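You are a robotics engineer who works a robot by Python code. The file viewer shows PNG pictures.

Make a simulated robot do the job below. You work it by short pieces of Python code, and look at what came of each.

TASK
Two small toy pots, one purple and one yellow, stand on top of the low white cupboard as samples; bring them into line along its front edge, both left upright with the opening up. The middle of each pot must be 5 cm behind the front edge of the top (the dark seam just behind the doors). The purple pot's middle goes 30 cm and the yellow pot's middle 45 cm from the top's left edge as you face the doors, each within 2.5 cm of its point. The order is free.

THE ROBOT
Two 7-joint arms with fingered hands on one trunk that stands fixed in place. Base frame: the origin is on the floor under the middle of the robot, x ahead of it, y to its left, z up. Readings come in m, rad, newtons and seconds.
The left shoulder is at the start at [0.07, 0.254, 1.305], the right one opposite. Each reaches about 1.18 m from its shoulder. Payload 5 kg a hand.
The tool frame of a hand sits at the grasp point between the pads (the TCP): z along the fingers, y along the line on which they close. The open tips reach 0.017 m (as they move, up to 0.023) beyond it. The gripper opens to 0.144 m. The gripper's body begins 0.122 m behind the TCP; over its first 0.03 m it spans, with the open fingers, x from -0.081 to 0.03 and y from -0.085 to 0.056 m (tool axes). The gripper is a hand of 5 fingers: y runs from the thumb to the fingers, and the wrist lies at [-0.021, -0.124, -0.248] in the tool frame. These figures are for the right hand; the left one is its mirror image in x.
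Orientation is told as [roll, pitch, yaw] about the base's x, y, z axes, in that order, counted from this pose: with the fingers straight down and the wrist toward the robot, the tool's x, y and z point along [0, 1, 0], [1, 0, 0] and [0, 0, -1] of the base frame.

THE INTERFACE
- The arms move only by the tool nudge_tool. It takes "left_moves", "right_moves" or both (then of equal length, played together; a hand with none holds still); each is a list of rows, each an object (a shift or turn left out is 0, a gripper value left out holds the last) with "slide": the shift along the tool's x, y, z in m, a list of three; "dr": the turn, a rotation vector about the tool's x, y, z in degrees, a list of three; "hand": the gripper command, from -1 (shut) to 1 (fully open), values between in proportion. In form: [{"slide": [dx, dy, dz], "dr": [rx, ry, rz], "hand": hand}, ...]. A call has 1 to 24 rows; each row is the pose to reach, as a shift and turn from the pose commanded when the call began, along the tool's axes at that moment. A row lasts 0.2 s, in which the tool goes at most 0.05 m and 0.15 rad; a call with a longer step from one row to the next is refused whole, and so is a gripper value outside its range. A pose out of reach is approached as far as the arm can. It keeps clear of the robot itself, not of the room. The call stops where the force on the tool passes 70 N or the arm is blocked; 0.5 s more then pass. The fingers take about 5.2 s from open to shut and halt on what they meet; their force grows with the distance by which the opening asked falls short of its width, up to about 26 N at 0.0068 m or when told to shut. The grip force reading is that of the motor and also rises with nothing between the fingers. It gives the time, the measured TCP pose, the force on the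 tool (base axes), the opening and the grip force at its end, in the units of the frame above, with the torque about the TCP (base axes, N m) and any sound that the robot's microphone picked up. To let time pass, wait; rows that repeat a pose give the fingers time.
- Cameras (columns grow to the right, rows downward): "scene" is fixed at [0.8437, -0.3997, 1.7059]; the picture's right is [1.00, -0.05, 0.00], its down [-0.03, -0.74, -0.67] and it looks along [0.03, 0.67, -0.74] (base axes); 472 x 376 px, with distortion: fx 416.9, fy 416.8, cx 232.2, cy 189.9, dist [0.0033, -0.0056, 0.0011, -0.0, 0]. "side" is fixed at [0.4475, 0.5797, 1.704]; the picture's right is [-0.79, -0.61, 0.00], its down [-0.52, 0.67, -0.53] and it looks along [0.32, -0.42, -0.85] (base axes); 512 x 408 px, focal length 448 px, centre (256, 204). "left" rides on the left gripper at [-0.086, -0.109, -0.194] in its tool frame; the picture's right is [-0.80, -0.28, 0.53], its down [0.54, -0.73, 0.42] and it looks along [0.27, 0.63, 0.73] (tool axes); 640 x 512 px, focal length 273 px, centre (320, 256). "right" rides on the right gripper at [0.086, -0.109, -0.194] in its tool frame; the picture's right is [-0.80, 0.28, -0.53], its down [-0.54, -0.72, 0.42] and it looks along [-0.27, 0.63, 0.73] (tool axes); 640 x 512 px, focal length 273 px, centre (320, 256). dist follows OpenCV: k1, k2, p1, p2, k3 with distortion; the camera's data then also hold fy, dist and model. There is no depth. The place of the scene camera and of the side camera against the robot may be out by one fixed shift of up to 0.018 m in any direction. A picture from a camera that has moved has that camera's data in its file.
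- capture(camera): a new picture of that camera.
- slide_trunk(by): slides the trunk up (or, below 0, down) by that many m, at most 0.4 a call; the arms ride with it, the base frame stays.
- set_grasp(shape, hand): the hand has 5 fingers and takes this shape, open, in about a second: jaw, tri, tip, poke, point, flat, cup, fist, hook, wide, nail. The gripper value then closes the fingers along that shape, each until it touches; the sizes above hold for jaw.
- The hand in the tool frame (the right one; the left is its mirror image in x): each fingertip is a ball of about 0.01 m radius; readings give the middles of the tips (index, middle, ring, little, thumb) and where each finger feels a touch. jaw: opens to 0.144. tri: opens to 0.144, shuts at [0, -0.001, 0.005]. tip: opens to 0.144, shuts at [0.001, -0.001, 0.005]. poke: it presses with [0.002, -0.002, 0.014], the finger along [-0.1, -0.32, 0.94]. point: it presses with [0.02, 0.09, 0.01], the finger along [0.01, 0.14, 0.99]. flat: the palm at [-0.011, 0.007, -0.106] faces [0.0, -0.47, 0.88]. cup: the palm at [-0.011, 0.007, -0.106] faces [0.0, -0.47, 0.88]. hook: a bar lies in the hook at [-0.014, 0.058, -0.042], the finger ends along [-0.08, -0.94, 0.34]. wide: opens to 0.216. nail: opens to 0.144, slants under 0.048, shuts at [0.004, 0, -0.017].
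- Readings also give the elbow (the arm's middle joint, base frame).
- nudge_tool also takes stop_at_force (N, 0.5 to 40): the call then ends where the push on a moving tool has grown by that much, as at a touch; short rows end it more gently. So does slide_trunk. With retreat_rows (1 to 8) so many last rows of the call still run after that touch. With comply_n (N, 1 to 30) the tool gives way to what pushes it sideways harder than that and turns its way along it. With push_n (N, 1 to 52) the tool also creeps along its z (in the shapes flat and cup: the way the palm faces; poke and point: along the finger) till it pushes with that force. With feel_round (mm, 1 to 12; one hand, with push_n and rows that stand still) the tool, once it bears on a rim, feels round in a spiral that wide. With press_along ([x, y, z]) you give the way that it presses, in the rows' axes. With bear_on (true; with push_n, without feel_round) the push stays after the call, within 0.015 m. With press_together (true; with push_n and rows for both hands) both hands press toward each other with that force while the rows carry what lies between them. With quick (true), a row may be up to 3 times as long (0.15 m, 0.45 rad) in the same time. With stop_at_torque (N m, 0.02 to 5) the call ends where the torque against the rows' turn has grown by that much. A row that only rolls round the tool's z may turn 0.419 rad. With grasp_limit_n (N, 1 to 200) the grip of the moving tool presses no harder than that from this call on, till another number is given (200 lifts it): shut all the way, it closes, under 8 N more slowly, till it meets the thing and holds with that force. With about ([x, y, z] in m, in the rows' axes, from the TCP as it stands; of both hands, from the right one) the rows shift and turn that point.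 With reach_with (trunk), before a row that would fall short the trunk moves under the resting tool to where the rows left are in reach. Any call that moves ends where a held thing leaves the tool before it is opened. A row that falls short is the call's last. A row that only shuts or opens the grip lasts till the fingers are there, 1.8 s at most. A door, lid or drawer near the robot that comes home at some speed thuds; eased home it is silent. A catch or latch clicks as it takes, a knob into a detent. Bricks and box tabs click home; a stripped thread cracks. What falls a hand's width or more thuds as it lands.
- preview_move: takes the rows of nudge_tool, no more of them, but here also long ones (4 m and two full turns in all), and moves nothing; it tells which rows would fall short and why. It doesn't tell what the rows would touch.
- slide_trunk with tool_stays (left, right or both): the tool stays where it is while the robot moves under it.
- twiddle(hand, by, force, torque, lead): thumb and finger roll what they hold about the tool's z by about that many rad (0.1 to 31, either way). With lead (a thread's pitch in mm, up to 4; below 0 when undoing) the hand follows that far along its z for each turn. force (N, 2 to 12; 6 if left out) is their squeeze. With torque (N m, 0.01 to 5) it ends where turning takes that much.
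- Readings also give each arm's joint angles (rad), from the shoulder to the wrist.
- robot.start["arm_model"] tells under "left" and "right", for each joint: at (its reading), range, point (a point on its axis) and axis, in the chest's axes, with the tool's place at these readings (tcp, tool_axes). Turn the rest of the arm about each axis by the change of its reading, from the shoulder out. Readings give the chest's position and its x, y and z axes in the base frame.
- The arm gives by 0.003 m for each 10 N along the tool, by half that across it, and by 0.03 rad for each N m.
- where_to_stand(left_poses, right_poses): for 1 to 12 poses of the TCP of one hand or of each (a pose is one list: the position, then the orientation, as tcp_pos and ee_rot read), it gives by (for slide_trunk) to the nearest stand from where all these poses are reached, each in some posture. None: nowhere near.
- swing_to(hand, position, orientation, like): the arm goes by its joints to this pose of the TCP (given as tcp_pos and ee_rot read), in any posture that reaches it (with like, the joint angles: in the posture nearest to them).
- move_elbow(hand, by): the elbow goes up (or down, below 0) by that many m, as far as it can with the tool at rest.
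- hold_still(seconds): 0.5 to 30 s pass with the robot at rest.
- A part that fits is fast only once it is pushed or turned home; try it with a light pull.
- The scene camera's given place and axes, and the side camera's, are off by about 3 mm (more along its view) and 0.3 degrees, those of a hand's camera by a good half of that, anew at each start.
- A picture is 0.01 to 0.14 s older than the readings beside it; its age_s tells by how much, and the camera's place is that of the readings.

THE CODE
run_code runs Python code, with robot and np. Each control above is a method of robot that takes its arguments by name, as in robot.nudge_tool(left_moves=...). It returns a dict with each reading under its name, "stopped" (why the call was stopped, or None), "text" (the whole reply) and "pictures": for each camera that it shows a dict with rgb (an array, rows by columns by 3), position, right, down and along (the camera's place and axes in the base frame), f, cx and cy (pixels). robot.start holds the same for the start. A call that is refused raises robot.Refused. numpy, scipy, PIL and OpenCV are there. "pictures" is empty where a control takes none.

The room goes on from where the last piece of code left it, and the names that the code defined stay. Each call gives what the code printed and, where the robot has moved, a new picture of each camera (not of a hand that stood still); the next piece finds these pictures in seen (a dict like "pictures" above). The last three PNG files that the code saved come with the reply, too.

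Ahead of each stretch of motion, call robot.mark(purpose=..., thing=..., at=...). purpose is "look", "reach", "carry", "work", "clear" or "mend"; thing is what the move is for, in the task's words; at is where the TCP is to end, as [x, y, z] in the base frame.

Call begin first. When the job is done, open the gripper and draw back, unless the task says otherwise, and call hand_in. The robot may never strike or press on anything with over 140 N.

Request:
begin()

```text
The code runs in /workdir/runs/start0.
t: 0.0
left_tcp_pos: [0.6742, 0.491, 1.0758]
left_ee_rot: [-0.001, 0.002, 0.0]
left_force: [-0.2, -0.2, -0.6]
left_torque: [-0.01, -0.02, 0.01]
left_grip_width: 0.1437
left_gripper_force: 0.1
left_shape: jaw
left_fingertips: [[-0.0086, 0.082, 0.005], [0.0157, 0.0819, 0.0057], [0.039, 0.0831, -0.0001], [0.061, 0.0799, -0.027], [-0.0001, -0.0834, 0.0025]]
left_joint angles: [0.438, 0.866, 0.068, 2.021, 0.869, -1.703, 0.298]
left_elbow: [0.2291, 0.6127, 1.0481]
right_tcp_pos: [0.8311, -0.188, 1.031]
right_ee_rot: [0.0, 0.001, 0.001]
right_force: [-0.4, 0.2, -0.2]
right_torque: [-0.01, 0.0, -0.01]
right_grip_width: 0.1438
right_gripper_force: 0.0
right_shape: jaw
right_fingertips: [[0.0093, 0.0805, 0.005], [-0.016, 0.082, 0.0062], [-0.0386, 0.0829, 0.0], [-0.0608, 0.0797, -0.0257], [-0.0001, -0.0826, 0.0031]]
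right_joint angles: [0.878, 0.466, -0.599, 1.749, 0.513, -1.665, 0.616]
right_elbow: [0.4171, -0.4461, 1.0565]
trunk travel left (down, up): [-0.403, 0.537]
chest position: [0.0079, 0.0008, 1.3038]
chest axes: [[1.0, 0.0004, -0.0055], [-0.0004, 1.0, -0.0013], [0.0055, 0.0013, 1.0]]
at 0 s; pictures: scene, right, left, side
```

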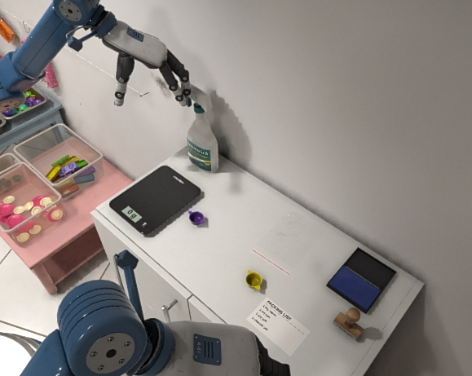

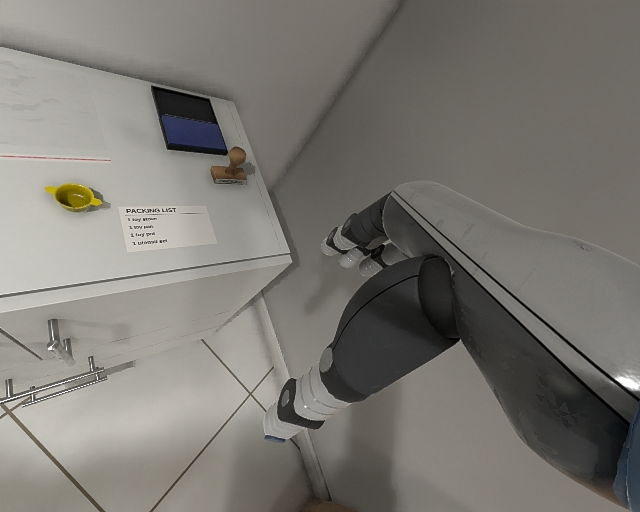

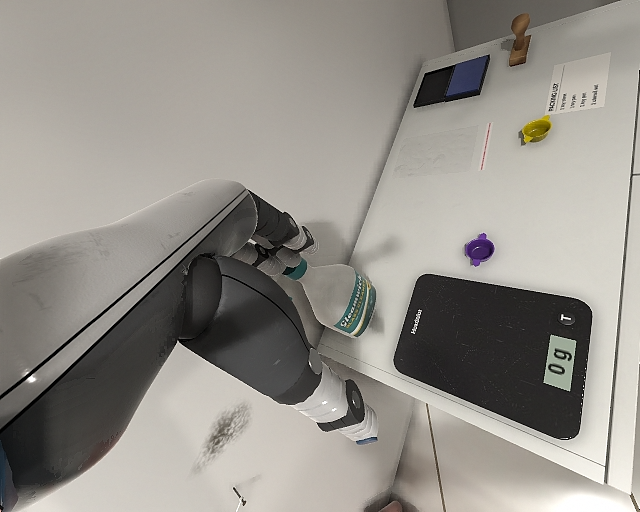

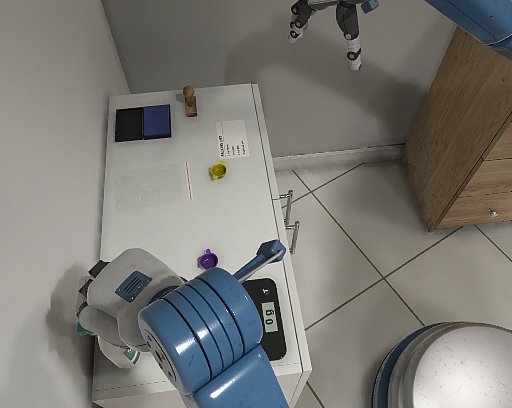

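```python
from PIL import Image
import cv2, os
S=robot.start
print(S.keys())
P0=S['pictures']
for k,v in P0.items():
    print(k,{a:b for a,b in v.items() if a!='rgb'})
    Image.fromarray(v['rgb']).save(f'{k}0.png')
print(S['arm_model'])
def crop(p,box,s,name):
    im=Image.fromarray(p['rgb']).crop(box)
    im=im.resize((im.width*s,im.height*s),Image.BICUBIC); im.save(name)
crop(P0['scene'],(0,0,472,376),3,'a.png')
crop(P0['side'],(0,0,512,408),3,'b.png')
crop(P0['left'],(280,0,640,512),3,'c.png')
```

```text
dict_keys(['stopped', 'text', 't', 'left_tcp_pos', 'left_ee_rot', 'left_force', 'left_torque', 'left_grip_width', 'left_gripper_force', 'left_shape', 'left_fingertips', 'left_joint angles', 'left_elbow', 'right_tcp_pos', 'right_ee_rot', 'right_force', 'right_torque', 'right_grip_width', 'right_gripper_force', 'right_shape', 'right_fingertips', 'right_joint angles', 'right_elbow', 'trunk travel left (down, up)', 'chest position', 'chest axes', 'pictures', 'arm_model'])
scene {'position': array([ 0.8437, -0.3997,  1.7059]), 'right': array([ 0.9989, -0.0472,  0.    ]), 'down': array([-0.0349, -0.7384, -0.6735]), 'along': array([ 0.0318,  0.6727, -0.7392]), 'f': 416.9, 'cx': 232.2, 'cy': 189.9, 'fy': 416.8, 'dist': array([ 0.0033, -0.0056,  0.0011, -0.    ,  0.    ]), 'model': 'radial', 'age_s': 0.133}
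right {'position': array([ 0.7219, -0.0986,  1.2238]), 'right': array([ 0.285 , -0.7957,  0.5345]), 'down': array([-0.7265, -0.5431, -0.4211]), 'along': array([ 0.6253, -0.2684, -0.7329]), 'f': 273.0, 'cx': 320.0, 'cy': 256.0, 'age_s': 0.133}
left {'position': array([0.5661, 0.4042, 1.2702]), 'right': array([-0.2844, -0.7971, -0.5327]), 'down': array([-0.7272,  0.5414, -0.422 ]), 'along': array([ 0.6248,  0.2673, -0.7335]), 'f': 273.0, 'cx': 320.0, 'cy': 256.0, 'age_s': 0.136}
side {'position': array([0.4475, 0.5797, 1.704 ]), 'right': array([-0.7928, -0.6095,  0.    ]), 'down': array([-0.5164,  0.6716, -0.5313]), 'along': array([ 0.3238, -0.4212, -0.8472]), 'f': 447.6, 'cx': 256.0, 'cy': 204.0, 'age_s': 0.128}
{'left': {'at': [0.43738, 0.86568, 0.06859, 2.02109, 0.86882, -1.70362, 0.29863], 'range': [[-1.15192, 2.96706], [-0.40143, 2.56563], [-2.56563, 2.56563], [0.03491, 2.51327], [-2.86234, 2.86234], [-2.00713, 2.00713], [-3.00197, 3.00197]], 'point': [[0.0628, 0.17, 0.001], [0.0628, 0.2521, 0.0011], [0.1018, 0.3591, -0.081], [0.2237, 0.6104, -0.2558], [0.3386, 0.5948, -0.1728], [0.5356, 0.5089, 0.0275], [0.5691, 0.509, -0.0161]], 'axis': [[0.0, -1.0, -0.0013], [0.9035, -0.0005, 0.4285], [-0.2777, -0.7623, 0.5846], [0.3875, -0.6457, -0.6579], [-0.6706, 0.2923, -0.6818], [-0.2328, -0.9556, -0.1807], [-0.6094, -0.0015, 0.7929]], 'slides': [False, False, False, False, False, False, False], 'tcp': [0.6623, 0.488, -0.2196], 'tool_axes': [[-0.0005, 1.0, 0.0016], [1.0, 0.0004, 0.0095], [0.0095, 0.0016, -1.0]]}, 'right': {'at': [0.8772, 0.46635, -0.59952, 1.74899, 0.5133, -1.6647, 0.61645], 'range': [[-1.15192, 2.96706], [-0.40143, 2.56563], [-2.56563, 2.56563], [0.03491, 2.51327], [-2.86234, 2.86234], [-2.00713, 2.00713], [-3.00197, 3.00197]], 'point': [[0.0628, -0.1734, 0.0006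], [0.0628, -0.2554, 0.0005], [0.1597, -0.3184, -0.0793], [0.4111, -0.4478, -0.2485], [0.5205, -0.3807, -0.1863], [0.6928, -0.2118, -0.0187], [0.7263, -0.2117, -0.0623]], 'axis': [[0.0, -1.0, -0.0013], [-0.635, 0.001, -0.7725], [0.69, -0.4489, -0.5678], [0.0715, -0.7383, 0.6707], [0.5865, 0.575, 0.5704], [0.4585, -0.8163, 0.3514], [0.6098, 0.0014, -0.7926]], 'slides': [False, False, False, False, False, False, False], 'tcp': [0.8196, -0.1901, -0.2657], 'tool_axes': [[-0.0004, 1.0, 0.0014], [1.0, 0.0004, 0.01], [0.01, 0.0014, -0.9999]]}}
at 0 s; pictures: a.png, b.png, c.png
```

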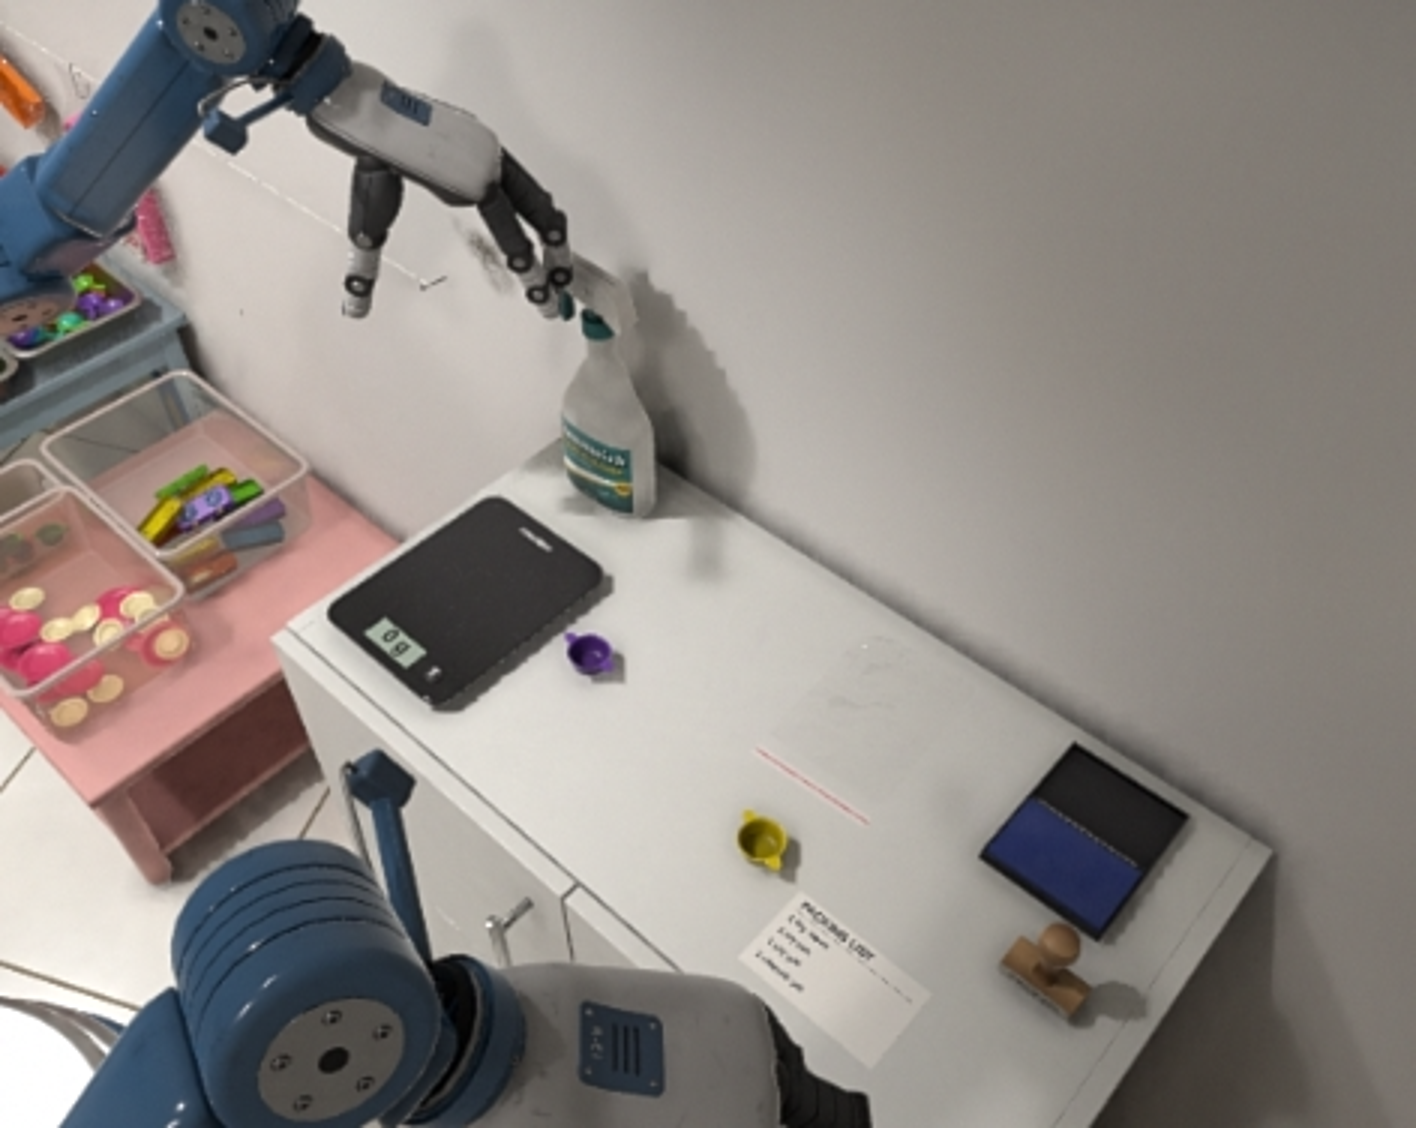

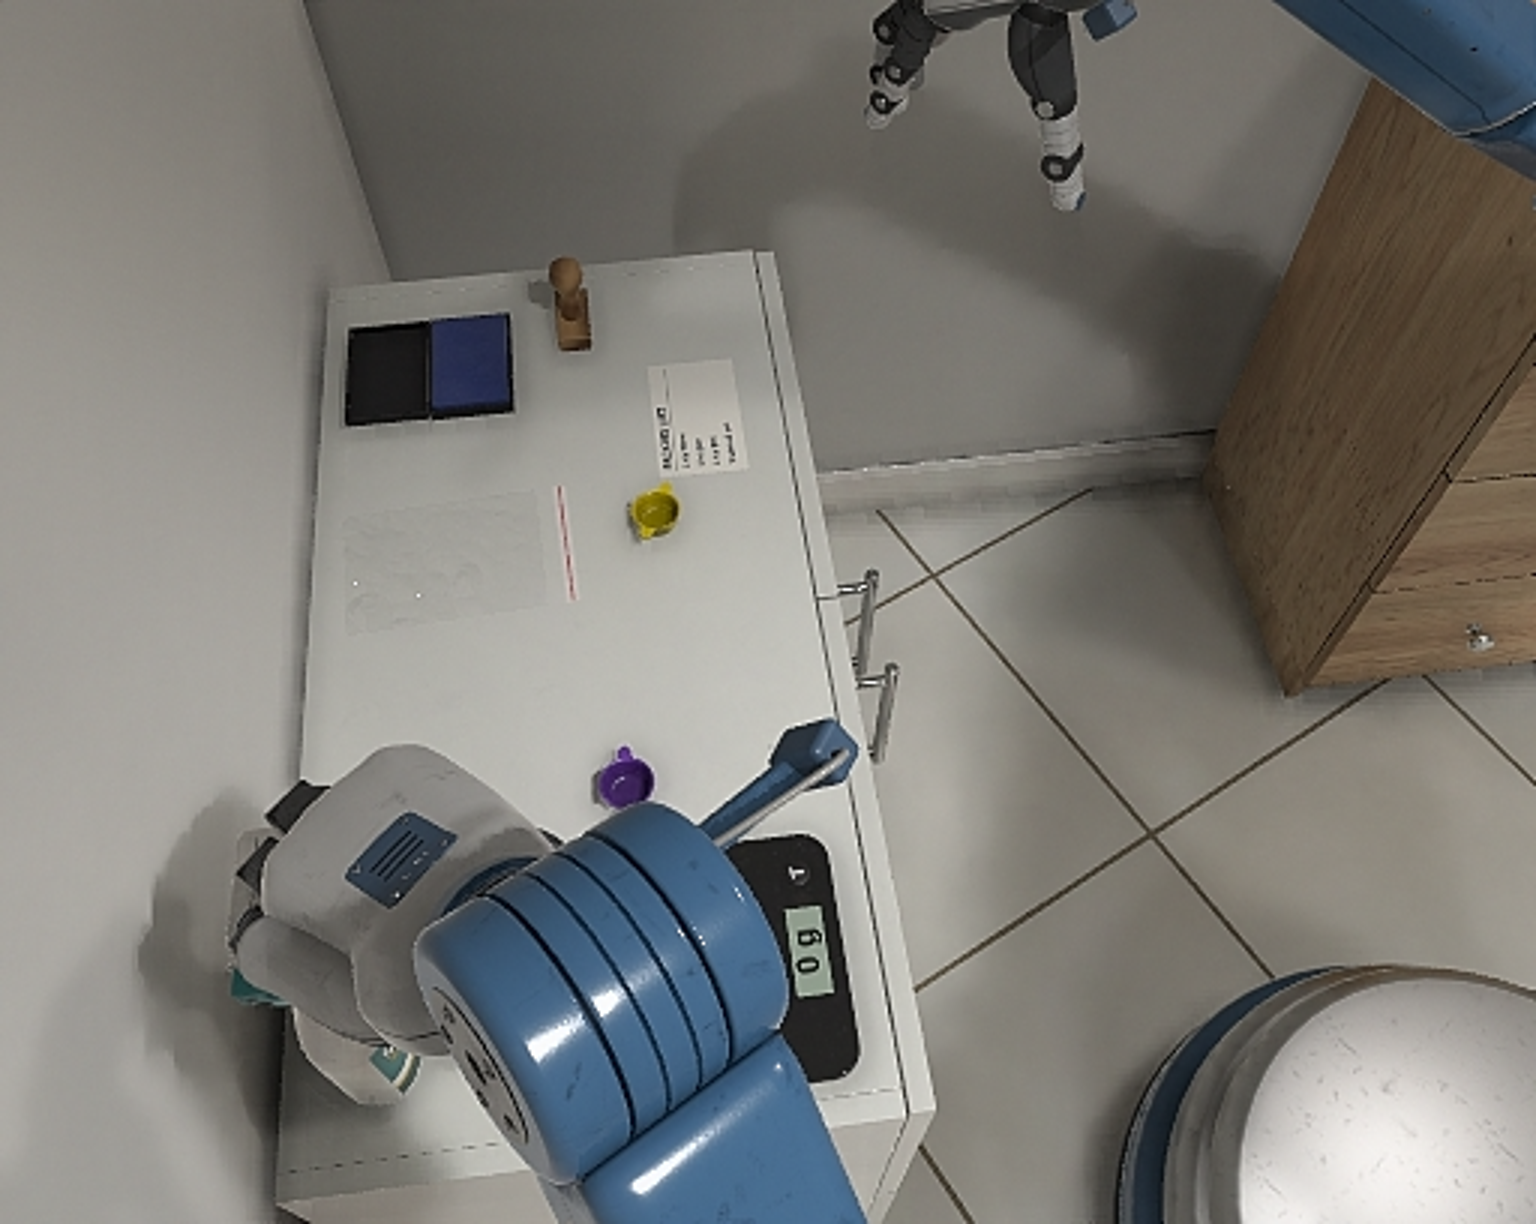

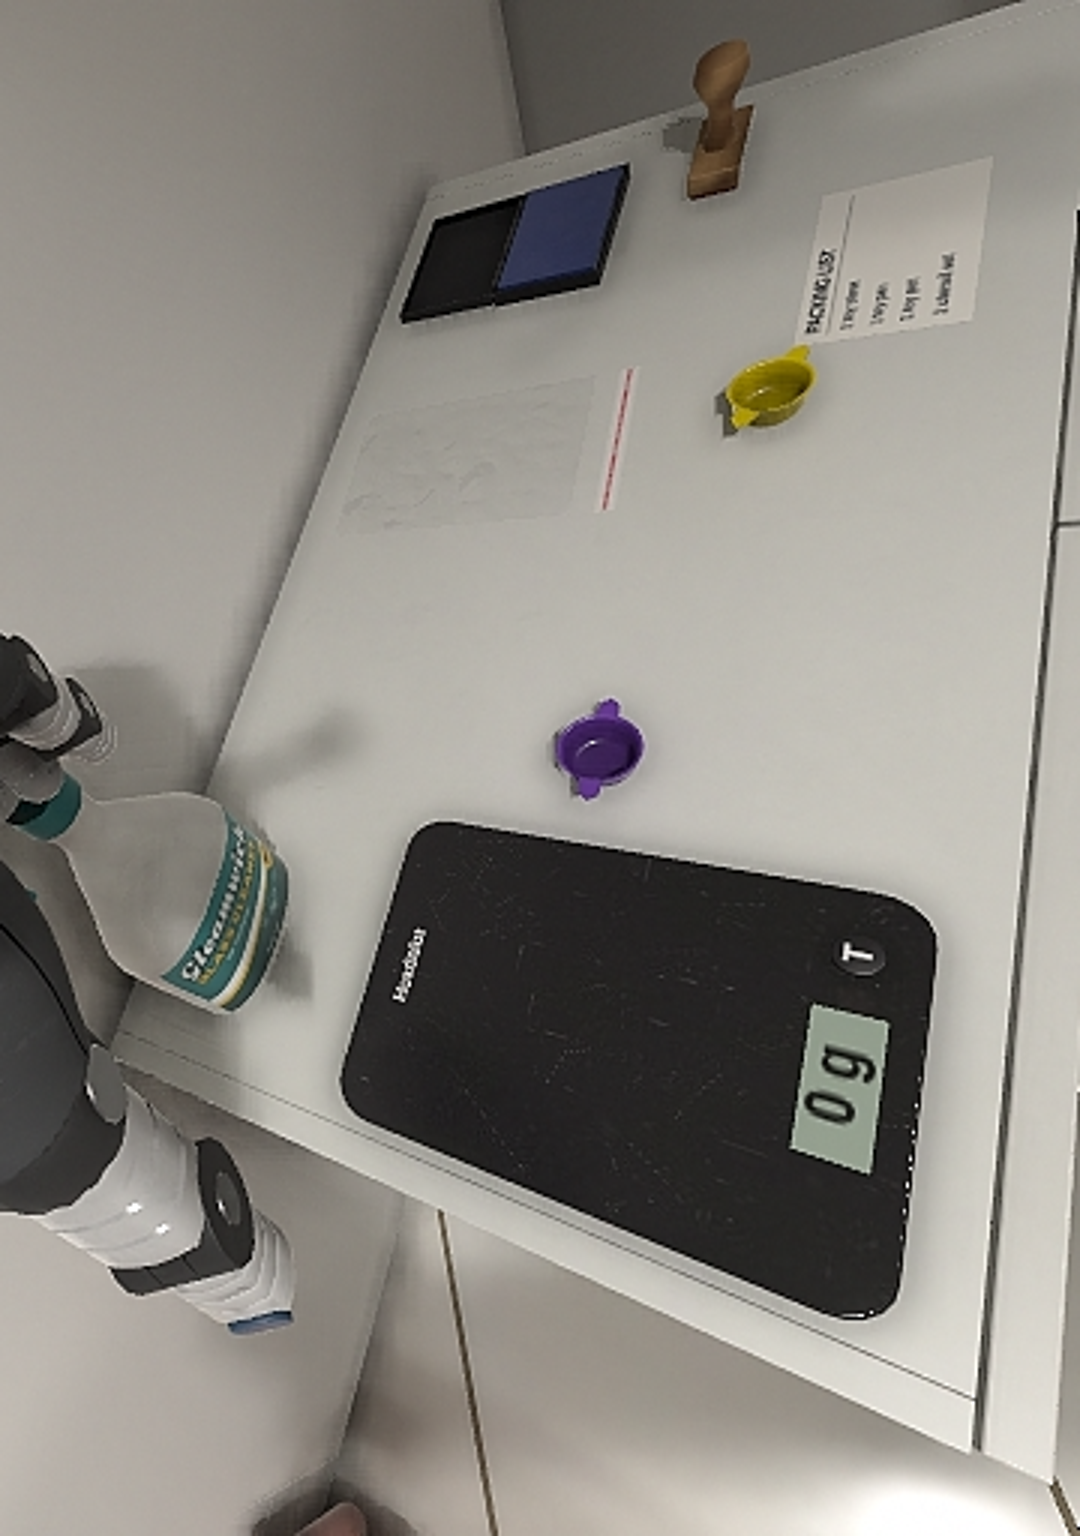

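```python
crop(P0['right'],(0,30,320,400),4,'a.png')
crop(P0['left'],(450,90,630,280),7,'b.png')
crop(P0['left'],(520,380,640,512),8,'c.png')
```

```text
at 0 s; pictures: a.png, b.png, c.png
```

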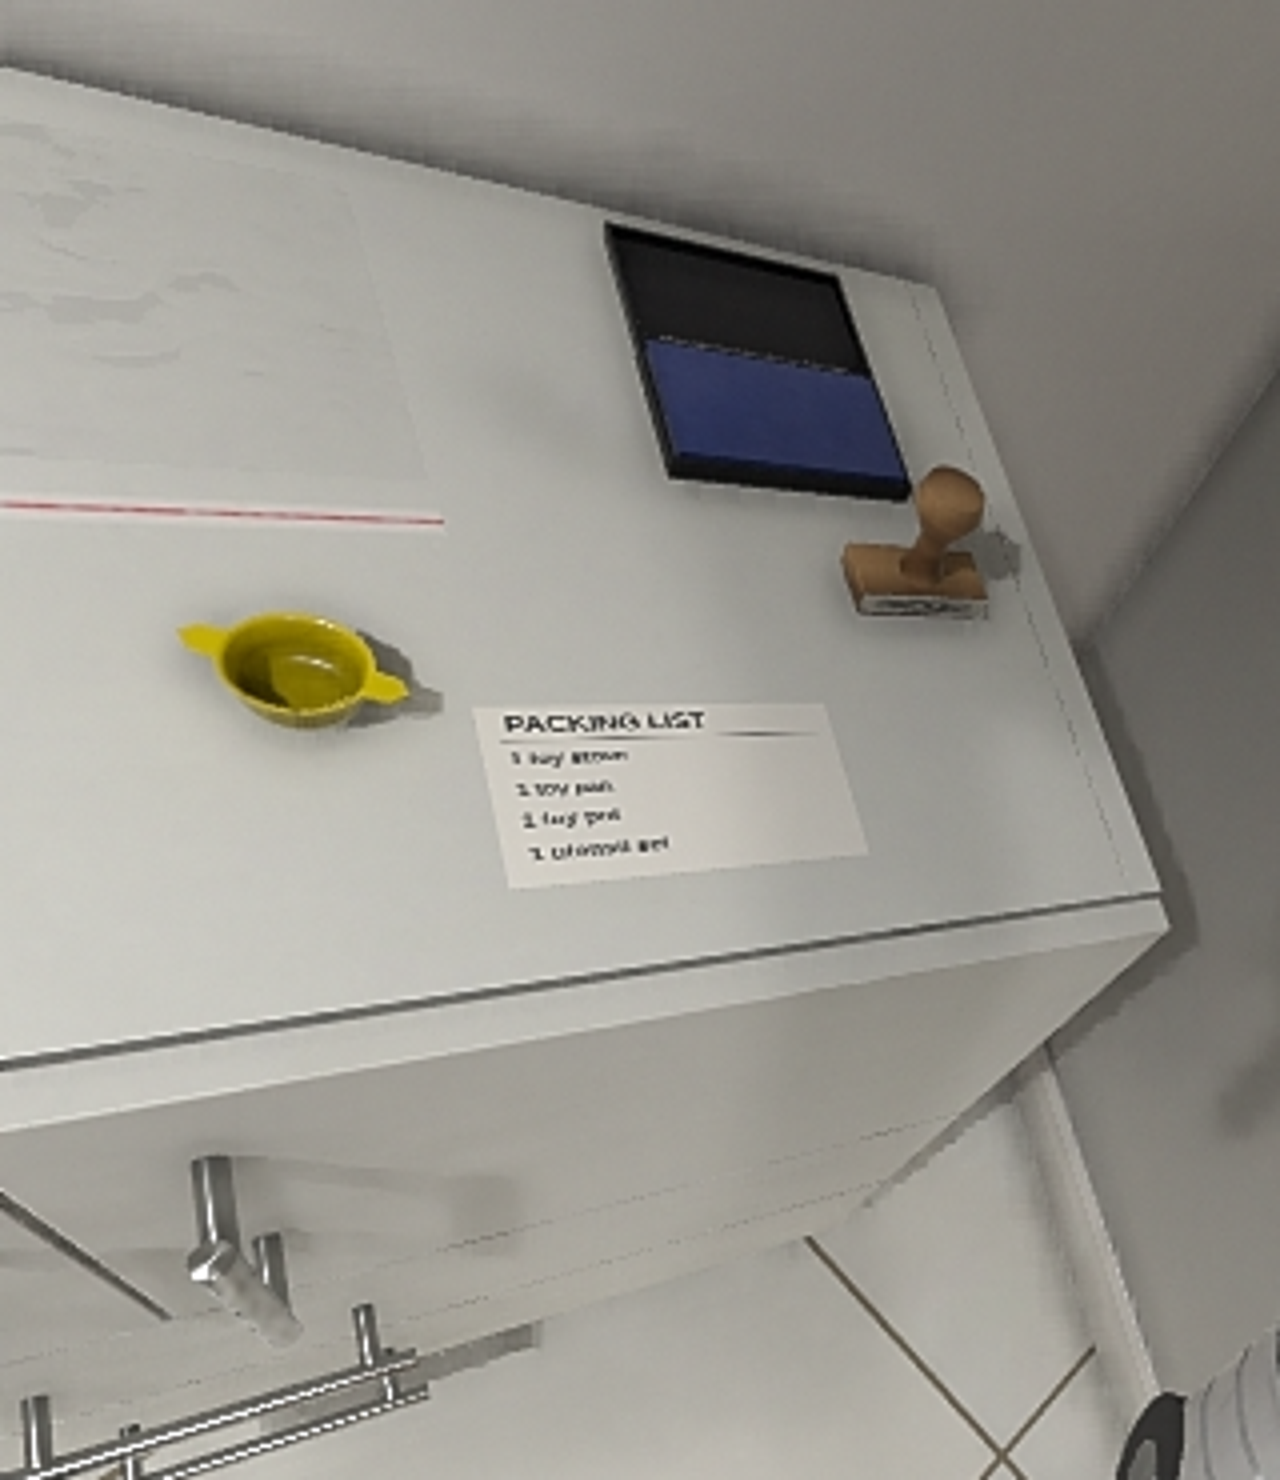

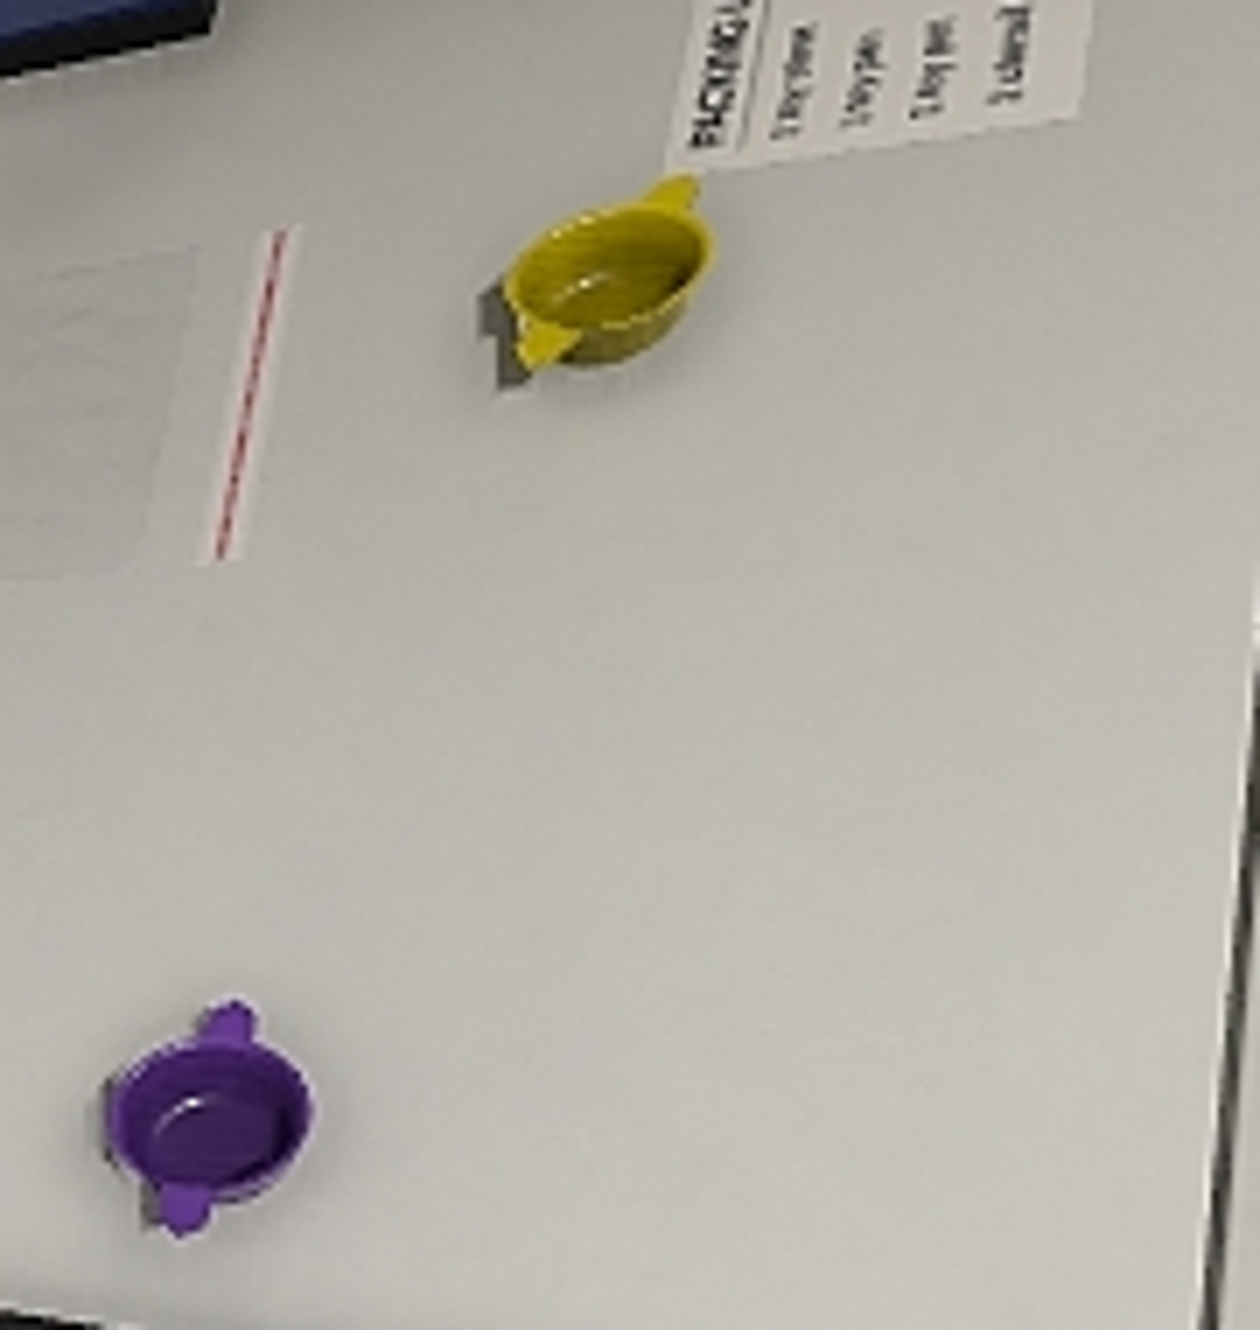

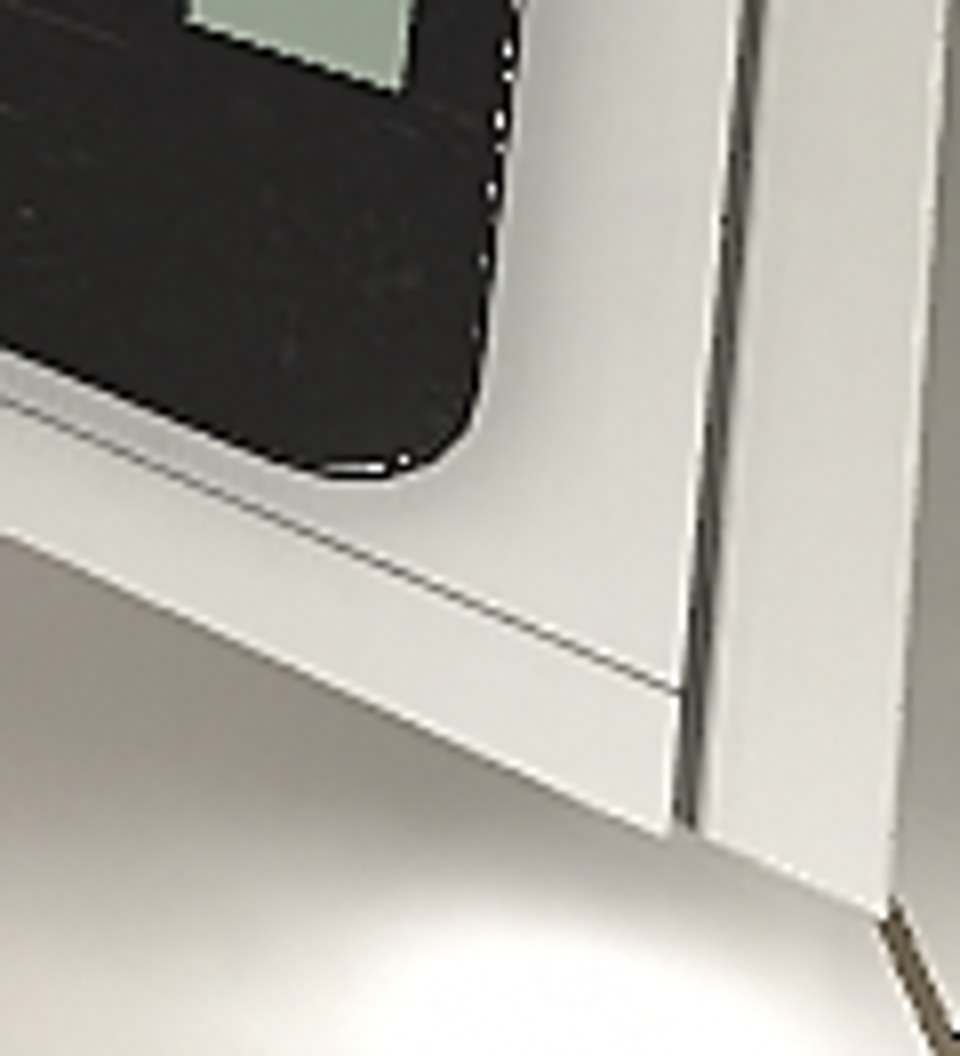

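```python
np.set_printoptions(precision=4,suppress=True)
def ray(p,uv):
    x=(uv[0]-p['cx'])/p['f']; y=(uv[1]-p['cy'])/p.get('fy',p['f'])
    if 'dist' in p:
        x,y=cv2.undistortPoints(np.array([[[x,y]]],float),np.eye(3),np.array(p['dist'],float)).ravel()
    d=p['along']+x*p['right']+y*p['down']
    return np.array(p['position']),d/np.linalg.norm(d)
def proj(p,X):
    d=np.array(X)-p['position']; z=d@p['along']
    return np.array([p['cx']+p['f']*(d@p['right'])/z,p['cy']+p.get('fy',p['f'])*(d@p['down'])/z]).T
def tri(rs):
    A=np.zeros((3,3));b=np.zeros(3)
    for o,d in rs:
        M=np.eye(3)-np.outer(d,d);A+=M;b+=M@o
    X=np.linalg.solve(A,b)
    return X,[round(float(np.linalg.norm(np.cross(X-o,d))),4) for o,d in rs]
def onz(p,uv,z):
    o,d=ray(p,uv); return o+d*(z-o[2])/d[2]
sc=lambda x,y:('scene',(x/3,y/3)); sd=lambda x,y:('side',(x/3,y/3))
lf=lambda x,y:('left',(280+x/3,y/3)); lf7=lambda x,y:('left',(450+x/7,90+y/7)); lf8=lambda x,y:('left',(520+x/8,380+y/8))
rt=lambda x,y:('right',(x/4,30+y/4))
F={
'paperTL':[sc(802,892),sd(648,366) if 0 else sd(661,478),lf7(665,174),rt(473,706)],
'paperTR':[sc(931,996),sd(648,366),lf(822,196),rt(826,703)],
'paperBR':[sc(872,1067),sd(731,359),lf(993,156),rt(868,853)],
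'paperBL':[sc(738,960),sd(748,469),lf7(1081,118),rt(510,888)],
'redR':[sc(869,824),sd(559,486),lf7(282,230),rt(444,522)],
'redL':[sc(756,749),sd(573,601),lf7(220,560)],
'BR':[sc(1272,850),sd(329,289),lf(430,187),rt(935,286)],
'FRseam':[sd(753,251),rt(1159,892)],
'FLseam':[sc(285,627),sd(908,1114),lf8(670,836)],
'FLdoor':[sc(272,638),sd(935,1108),lf8(884,917)],
'mid':[sc(578,885),sd(818,599),lf(1056,523)],
'yel':[sc(762,838),sd(655,510),lf7(609,266),rt(296,663)],
'yelh1':[sc(746,812),sd(645,540),lf7(532,368),rt(178,634)],
'yelh2':[sc(778,869),sd(668,484),lf7(692,175),rt(411,692)],
'pur':[sc(590,653),sd(626,780),lf7(211,1115)],
'purh1':[sc(566,634),lf7(180,1238)],
'purh2':[sc(615,670),sd(625,746),lf7(236,999)],
}
for k,v in F.items():
    X,e=tri([ray(P0[c],uv) for c,uv in v])
    h=[(c,uv) for c,uv in v if c in('left','right')]
    f=[(c,uv) for c,uv in v if c not in('left','right')]
    print(k,X,e, tri([ray(P0[c],uv) for c,uv in h]) if len(h)==2 else '', tri([ray(P0[c],uv) for c,uv in f]) if len(f)==2 else '')
```

```text
paperTL [0.9479 0.0744 0.7955] [0.0037, 0.0026, 0.0031, 0.0037] (array([0.9453, 0.0719, 0.7963]), [0.0011, 0.0011]) (array([0.9496, 0.0771, 0.7959]), [0.0007, 0.0007])
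paperTR [ 1.0378 -0.0154  0.7954] [0.0032, 0.003, 0.0014, 0.0045] (array([ 1.0379, -0.0185,  0.793 ]), [0.0014, 0.0014]) (array([ 1.0383, -0.0125,  0.7975]), [0.0006, 0.0006])
paperBR [ 0.9834 -0.0676  0.7966] [0.0052, 0.0031, 0.0029, 0.0054] (array([ 0.982 , -0.0715,  0.7946]), [0.0011, 0.0011]) (array([ 0.9853, -0.0638,  0.7983]), [0.0008, 0.0008])
paperBL [0.8939 0.021  0.7947] [0.0028, 0.0038, 0.0032, 0.0036] (array([0.8915, 0.0184, 0.795 ]), [0.0005, 0.0005]) (array([0.896 , 0.0236, 0.7952]), [0.0005, 0.0005])
redR [1.0109 0.1337 0.7944] [0.0035, 0.0027, 0.0029, 0.0036] (array([1.0086, 0.131 , 0.7943]), [0.001, 0.001]) (array([1.0121, 0.1363, 0.796 ]), [0.0002, 0.0002])
redL [0.9234 0.2133 0.7966] [0.0015, 0.0026, 0.0038]  (array([0.9247, 0.2153, 0.7959]), [0.0002, 0.0002])
BR [1.3381 0.0936 0.7951] [0.0036, 0.003, 0.002, 0.0044] (array([1.339 , 0.0906, 0.7929]), [0.0014, 0.0014]) (array([1.3375, 0.0966, 0.7977]), [0.0007, 0.0007])
FRseam [ 1.0613 -0.1967  0.7832] [0.0022, 0.0022]  
FLseam [0.4883 0.3749 0.7944] [0.0021, 0.0019, 0.0038]  (array([0.4896, 0.3762, 0.7929]), [0.0003, 0.0003])
FLdoor [0.4772 0.361  0.7953] [0.0037, 0.0019, 0.0049]  (array([0.4788, 0.3629, 0.793 ]), [0.0013, 0.0013])
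mid [0.7702 0.0918 0.7952] [0.0018, 0.0017, 0.003]  (array([0.7714, 0.093 , 0.7939]), [0.0004, 0.0004])
yel [0.9189 0.1129 0.8142] [0.004, 0.0036, 0.0036, 0.0045] (array([0.9163, 0.1095, 0.8143]), [0.0012, 0.0012]) (array([0.9208, 0.1162, 0.8155]), [0.0, 0.0])
yelh1 [0.9078 0.1401 0.8115] [0.0034, 0.0029, 0.0033, 0.0035] (array([0.905 , 0.1375, 0.8121]), [0.0008, 0.0008]) (array([0.9097, 0.1426, 0.8123]), [0.0003, 0.0003])
yelh2 [0.9296 0.0846 0.8133] [0.0043, 0.0033, 0.0038, 0.0037] (array([0.9279, 0.0809, 0.8131]), [0.0002, 0.0002]) (array([0.9308, 0.0884, 0.8141]), [0.0006, 0.0006])
pur [0.7793 0.3125 0.8142] [0.0016, 0.0027, 0.0043]  (array([0.7809, 0.314 , 0.8145]), [0.0005, 0.0005])
purh1 [0.7558 0.3339 0.816 ] [0.003, 0.003]  
purh2 [0.8006 0.2918 0.8135] [0.003, 0.0017, 0.0039]  (array([0.8019, 0.2937, 0.8129]), [0.0013, 0.0013])
at 0 s; pictures: none, as the robot has not moved
```

```python
ZT=0.795
for k in F:
    z=0.8135 if k[:3] in('yel','pur') else ZT
    print(k,[(c,onz(P0[c],uv,z)[:2]) for c,uv in F[k]])
print('seam')
for c,uv in [lf8(670,836),lf8(741,0),lf7(1203,1329),lf7(1253,700),rt(0,1058),rt(600,972),rt(1159,890)]:
    print(c,onz(P0[c],uv,ZT))
print('left edge')
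for c,uv in [lf8(670,836),lf8(0,535),lf(440,1212),lf(115,1060),sd(908,1114),sd(277,1203)]:
    print(c,onz(P0[c],uv,ZT))
print('rim')
for nm,pts in dict(p=[lf7(107,1115),lf7(316,1110),lf7(200,1040),lf7(230,1193)],y=[lf7(504,293),lf7(714,243),rt(215,655),rt(377,670),rt(290,613),rt(305,714)]).items():
    print(nm,[onz(P0[c],uv,0.814)[:2] for c,uv in pts])
print('scale',[onz(P0[c],uv,0.812) for c,uv in [lf(420,820),lf(940,900),lf(900,1330),lf(335,1105)]])
print('bottle',tri([ray(P0[c],uv) for c,uv in [sc(597,325),lf(50,805)]]), onz(P0['scene'],(610/3,500/3),ZT))
```

```text
paperTL [('scene', array([0.9504, 0.078 ])), ('side', array([0.9494, 0.0765])), ('left', array([0.9477, 0.0708])), ('right', array([0.9447, 0.0719]))]
paperTR [('scene', array([ 1.0383, -0.0117])), ('side', array([ 1.0406, -0.014 ])), ('left', array([ 1.0379, -0.0172])), ('right', array([ 1.0349, -0.0193]))]
paperBR [('scene', array([ 0.9865, -0.0622])), ('side', array([ 0.9864, -0.0663])), ('left', array([ 0.983 , -0.0715])), ('right', array([ 0.9805, -0.0718]))]
paperBL [('scene', array([0.8955, 0.0235])), ('side', array([0.8966, 0.0236])), ('left', array([0.8921, 0.0184])), ('right', array([0.8909, 0.0182]))]
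redR [('scene', array([1.0125, 0.137 ])), ('side', array([1.0126, 0.1358])), ('left', array([1.0093, 0.1313])), ('right', array([1.0069, 0.1302]))]
redL [('scene', array([0.9246, 0.2157])), ('side', array([0.9254, 0.215 ])), ('left', array([0.922 , 0.2098]))]
BR [('scene', array([1.3382, 0.0977])), ('side', array([1.3411, 0.0951])), ('left', array([1.3382, 0.0914])), ('right', array([1.3336, 0.0891]))]
FRseam [('side', array([ 1.056 , -0.1881])), ('right', array([ 1.0495, -0.1935]))]
FLseam [('scene', array([0.4907, 0.3746])), ('side', array([0.4893, 0.3766])), ('left', array([0.4851, 0.3729]))]
FLdoor [('scene', array([0.4808, 0.3616])), ('side', array([0.4775, 0.3628])), ('left', array([0.4731, 0.358 ]))]
mid [('scene', array([0.7719, 0.0926])), ('side', array([0.7706, 0.0935])), ('left', array([0.7682, 0.0894]))]
yel [('scene', array([0.921 , 0.1173])), ('side', array([0.9218, 0.1151])), ('left', array([0.9183, 0.1089])), ('right', array([0.9154, 0.1094]))]
yelh1 [('scene', array([0.9099, 0.142 ])), ('side', array([0.9088, 0.1431])), ('left', array([0.9049, 0.1382])), ('right', array([0.9036, 0.1363]))]
yelh2 [('scene', array([0.9313, 0.0891])), ('side', array([0.9305, 0.088 ])), ('left', array([0.9278, 0.0812])), ('right', array([0.9275, 0.0806]))]
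pur [('scene', array([0.7804, 0.3146])), ('side', array([0.7818, 0.3139])), ('left', array([0.776, 0.31 ]))]
purh1 [('scene', array([0.758, 0.338])), ('left', array([0.754 , 0.3324]))]
purh2 [('scene', array([0.803, 0.294])), ('side', array([0.8003, 0.2936])), ('left', array([0.798 , 0.2888]))]
seam
left [0.4851 0.3729 0.795 ]
left [0.5628 0.2958 0.795 ]
left [0.6524 0.2061 0.795 ]
left [0.7504 0.1094 0.795 ]
right [0.779 0.079 0.795]
right [ 0.88   -0.0227  0.795 ]
right [ 1.0506 -0.193   0.795 ]
left edge
left [0.4851 0.3729 0.795 ]
left [0.5353 0.4249 0.795 ]
left [0.6146 0.5054 0.795 ]
left [0.7643 0.6552 0.795 ]
side [0.4893 0.3766 0.795 ]
side [0.7724 0.6615 0.795 ]
rim
p [array([0.7888, 0.3271]), array([0.7643, 0.2932]), array([0.7933, 0.3008]), array([0.7572, 0.3182])]
y [array([0.9293, 0.127 ]), array([0.9061, 0.0931]), array([0.9034, 0.1248]), array([0.9279, 0.0926]), array([0.9297, 0.123 ]), array([0.9011, 0.0948])]
scale [array([0.7936, 0.4089, 0.812 ]), array([0.6426, 0.252 , 0.812 ]), array([0.5227, 0.3682, 0.812 ]), array([0.6759, 0.5271, 0.812 ])]
bottle (array([0.7958, 0.5389, 1.0093]), [0.0021, 0.0021]) [0.7977 0.5313 0.795 ]
at 0 s; pictures: none, as the robot has not moved
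```

```python
from scipy.spatial.transform import Rotation as Rot, Slerp
R0=np.array([[0,1,0],[1,0,0],[0,0,-1.]]).T
def RM(rpy): return Rot.from_euler('xyz',rpy).as_matrix()@R0
O=np.array([0.4855,0.3730]); U=np.array([.7071,-.7071]); V=np.array([.7071,.7071])
GP=O+0.30*U+0.05*V; GY=O+0.45*U+0.05*V
PY=np.array([0.9165,0.1093]); PP=np.array([0.776,0.3103])
print(GP,GY)
cur={'p':np.array(S['right_tcp_pos']),'R':RM(S['right_ee_rot'])}
def rows_from(poses):
    out=[]
    for p,R,h in poses:
        r={'slide':[float(a) for a in cur['R'].T@(np.array(p)-cur['p'])],'dr':[float(a) for a in Rot.from_matrix(cur['R'].T@R).as_rotvec(degrees=True)]}
        if h is not None: r['hand']=float(h)
        out.append(r)
    return out
def bez(ctrl,R1,n,h=None,rot_span=(0,1)):
    pts=[cur['p']]+[np.array(c,float) for c in ctrl]
    def B(t):
        q=list(pts)
        while len(q)>1: q=[(1-t)*a+t*b for a,b in zip(q,q[1:])]
        return q[0]
    ts=np.linspace(0,1,400); Q=np.array([B(t) for t in ts]); L=np.r_[0,np.cumsum(np.linalg.norm(np.diff(Q,axis=0),axis=1))]
    sl=Slerp([0,1],Rot.from_matrix([cur['R'],R1])); out=[]
    for i in range(1,n+1):
        s=0.5-0.5*np.cos(np.pi*i/n)
        t=np.interp(s*L[-1],L,ts)
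        sr=np.clip((s-rot_span[0])/(rot_span[1]-rot_span[0]),0,1)
        out.append((B(t),sl(sr).as_matrix(),h(i/n) if callable(h) else h))
    return out
def show(r):
    for k in ['stopped','t','right_tcp_pos','right_ee_rot','right_force','right_grip_width','right_gripper_force','right_fingertips']: print(k,r.get(k))
def go(poses,**kw):
    r=robot.nudge_tool(right_moves=rows_from(poses),**kw)
    if r['stopped'] is None: cur['p'],cur['R']=np.array(poses[-1][0]),poses[-1][1]
    else: cur['p'],cur['R']=np.array(r['right_tcp_pos']),RM(r['right_ee_rot'])
    print(r['text']); return r
yY=np.radians(22.5); yP=np.radians(45)
print(robot.where_to_stand(right_poses=[[*PY,0.82,0,0,yY],[*GY,0.82,0,0,yP],[*PP,0.82,0,0,yP],[*GP,0.82,0,0,yP]])['text'])
seq=[([*PY,0.89],RM([0,0,yY]),None),([*PY,0.818],RM([0,0,yY]),None),([*GY,0.85],RM([0,0,yP]),None),([*GY,0.818],RM([0,0,yP]),None),([*PP,0.89],RM([0,0,yP]),None),([*PP,0.818],RM([0,0,yP]),None),([*GP,0.818],RM([0,0,yP]),None)]
print(robot.preview_move(right_moves=rows_from(seq))['text'])
```

```text
[0.733  0.1962] [0.8391 0.0902]
by: -0.2
every row is in reach
right fingertips at the last pose, as now bent (base frame): [[0.783, 0.259, 0.813], [0.801, 0.242, 0.812], [0.818, 0.227, 0.818], [0.832, 0.209, 0.844], [0.673, 0.137, 0.815]]
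at 0 s; pictures: scene, side
```

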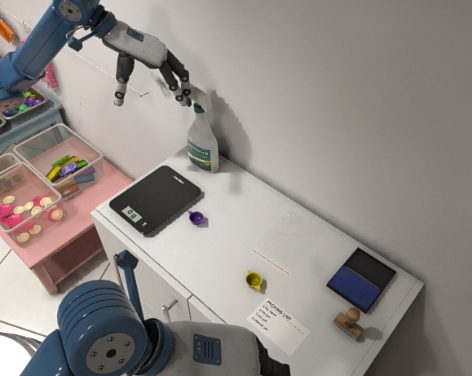

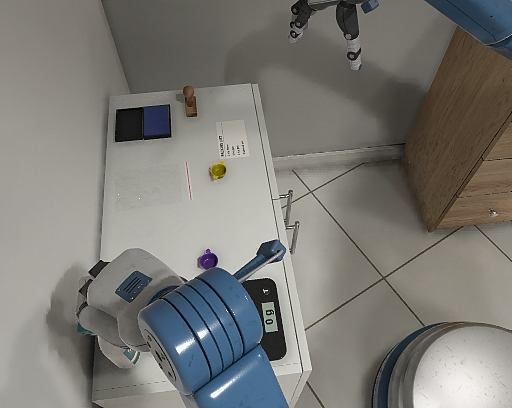

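```python
robot.mark(purpose='reach',thing='yellow toy pot',at=[float(PY[0]),float(PY[1]),0.82])
r=robot.set_grasp(shape='tri',hand='right'); show(r)
H=lambda w: w/0.072-1
path=bez([[0.90,0.07,1.0],[*PY,0.875]],RM([0,0,yY]),15,h=H(0.066))
r=go(path)
```

```text
stopped None
t 0.9
right_tcp_pos [0.8309, -0.1885, 1.0312]
right_ee_rot [0.0, 0.001, 0.001]
right_force [-1.4, -0.3, 0.3]
right_grip_width 0.1435
right_gripper_force 0.3
right_fingertips [[0.0127, 0.0816, 0.0053], [-0.0133, 0.0814, 0.0066], [-0.0365, -0.0107, -0.0756], [-0.0521, -0.0127, -0.08], [-0.0001, -0.0826, 0.0031]]
t: 5.2
left_tcp_pos: [0.6739, 0.4905, 1.076]
left_ee_rot: [-0.001, 0.002, 0.0]
left_force: [0.4, 0.3, -0.6]
left_torque: [0.01, 0.03, 0.05]
left_grip_width: 0.1437
left_gripper_force: 0.1
left_shape: jaw
left_fingertips: [[-0.0086, 0.082, 0.005], [0.0157, 0.0819, 0.0057], [0.039, 0.0831, -0.0001], [0.061, 0.0799, -0.027], [-0.0001, -0.0834, 0.0025]]
left_joint angles: [0.44, 0.866, 0.066, 2.025, 0.867, -1.707, 0.302]
left_elbow: [0.2299, 0.6087, 1.0482]
right_tcp_pos: [0.9158, 0.1097, 0.8766]
right_ee_rot: [-0.001, -0.005, 0.386]
right_force: [-1.8, -0.3, -0.2]
right_torque: [0.04, 0.0, -0.02]
right_grip_width: 0.0651
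right_gripper_force: 0.1
right_shape: tri
right_fingertips: [[0.0119, 0.0434, 0.0056], [-0.0119, 0.0428, 0.0045], [-0.0351, -0.0098, -0.0772], [-0.0518, -0.0112, -0.0875], [-0.0007, -0.0448, 0.0042]]
right_joint angles: [0.969, 0.002, -0.831, 1.079, 0.452, -1.178, 0.361]
right_elbow: [0.4695, -0.2265, 1.0614]
right joints allow a turn about the tool's z of: [1.222, -1.047]
trunk travel left (down, up): [-0.403, 0.537]
chest position: [0.0079, 0.0031, 1.3048]
chest axes: [[1.0, 0.0, -0.0058], [0.0, 1.0, -0.0025], [0.0058, 0.0025, 1.0]]
at 5 s; pictures: scene, right, side
```

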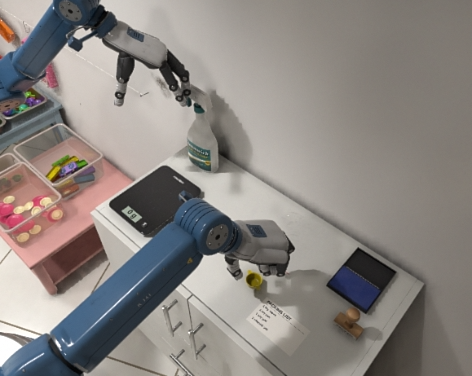

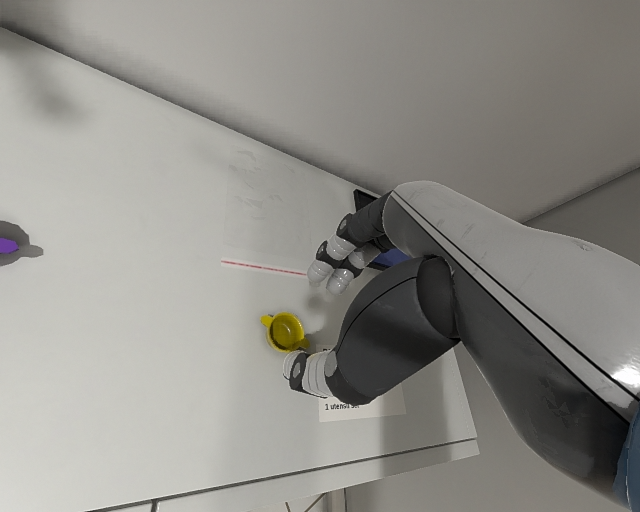

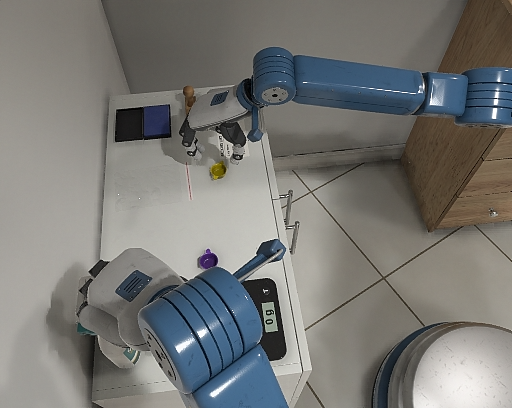

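```python
P1=dict(seen)
from PIL import ImageDraw
def overlay(p,box,s,name,curves):
    im=Image.fromarray(p['rgb']).crop(box); im=im.resize((im.width*s,im.height*s),Image.BICUBIC); d=ImageDraw.Draw(im)
    for C,col in curves:
        for X in C:
            u=(proj(p,X)-np.array(box[:2]))*s
            d.ellipse([u[0]-2,u[1]-2,u[0]+2,u[1]+2],fill=col)
    im.save(name)
def circ(c,z,r,n=24): return [[c[0]+r*np.cos(a),c[1]+r*np.sin(a),z] for a in np.linspace(0,2*np.pi,n,endpoint=False)]+[[c[0],c[1],z]]
def tips(r): return [np.array(r['right_tcp_pos'])+RM(r['right_ee_rot'])@np.array(t) for t in r['right_fingertips']]
overlay(P1['right'],(210,240,380,410),7,'a.png',[(circ(PY,0.8135,0.0207),'red'),(tips(r),'blue')])
print(tips(r))
```

```text
[array([0.9516, 0.1371, 0.8712]), array([0.96  , 0.1148, 0.8723]), array([0.9195, 0.0734, 0.9538]), array([0.9245, 0.0574, 0.9641]), array([0.8746, 0.0922, 0.8722])]
at 5 s; pictures: a.png
```

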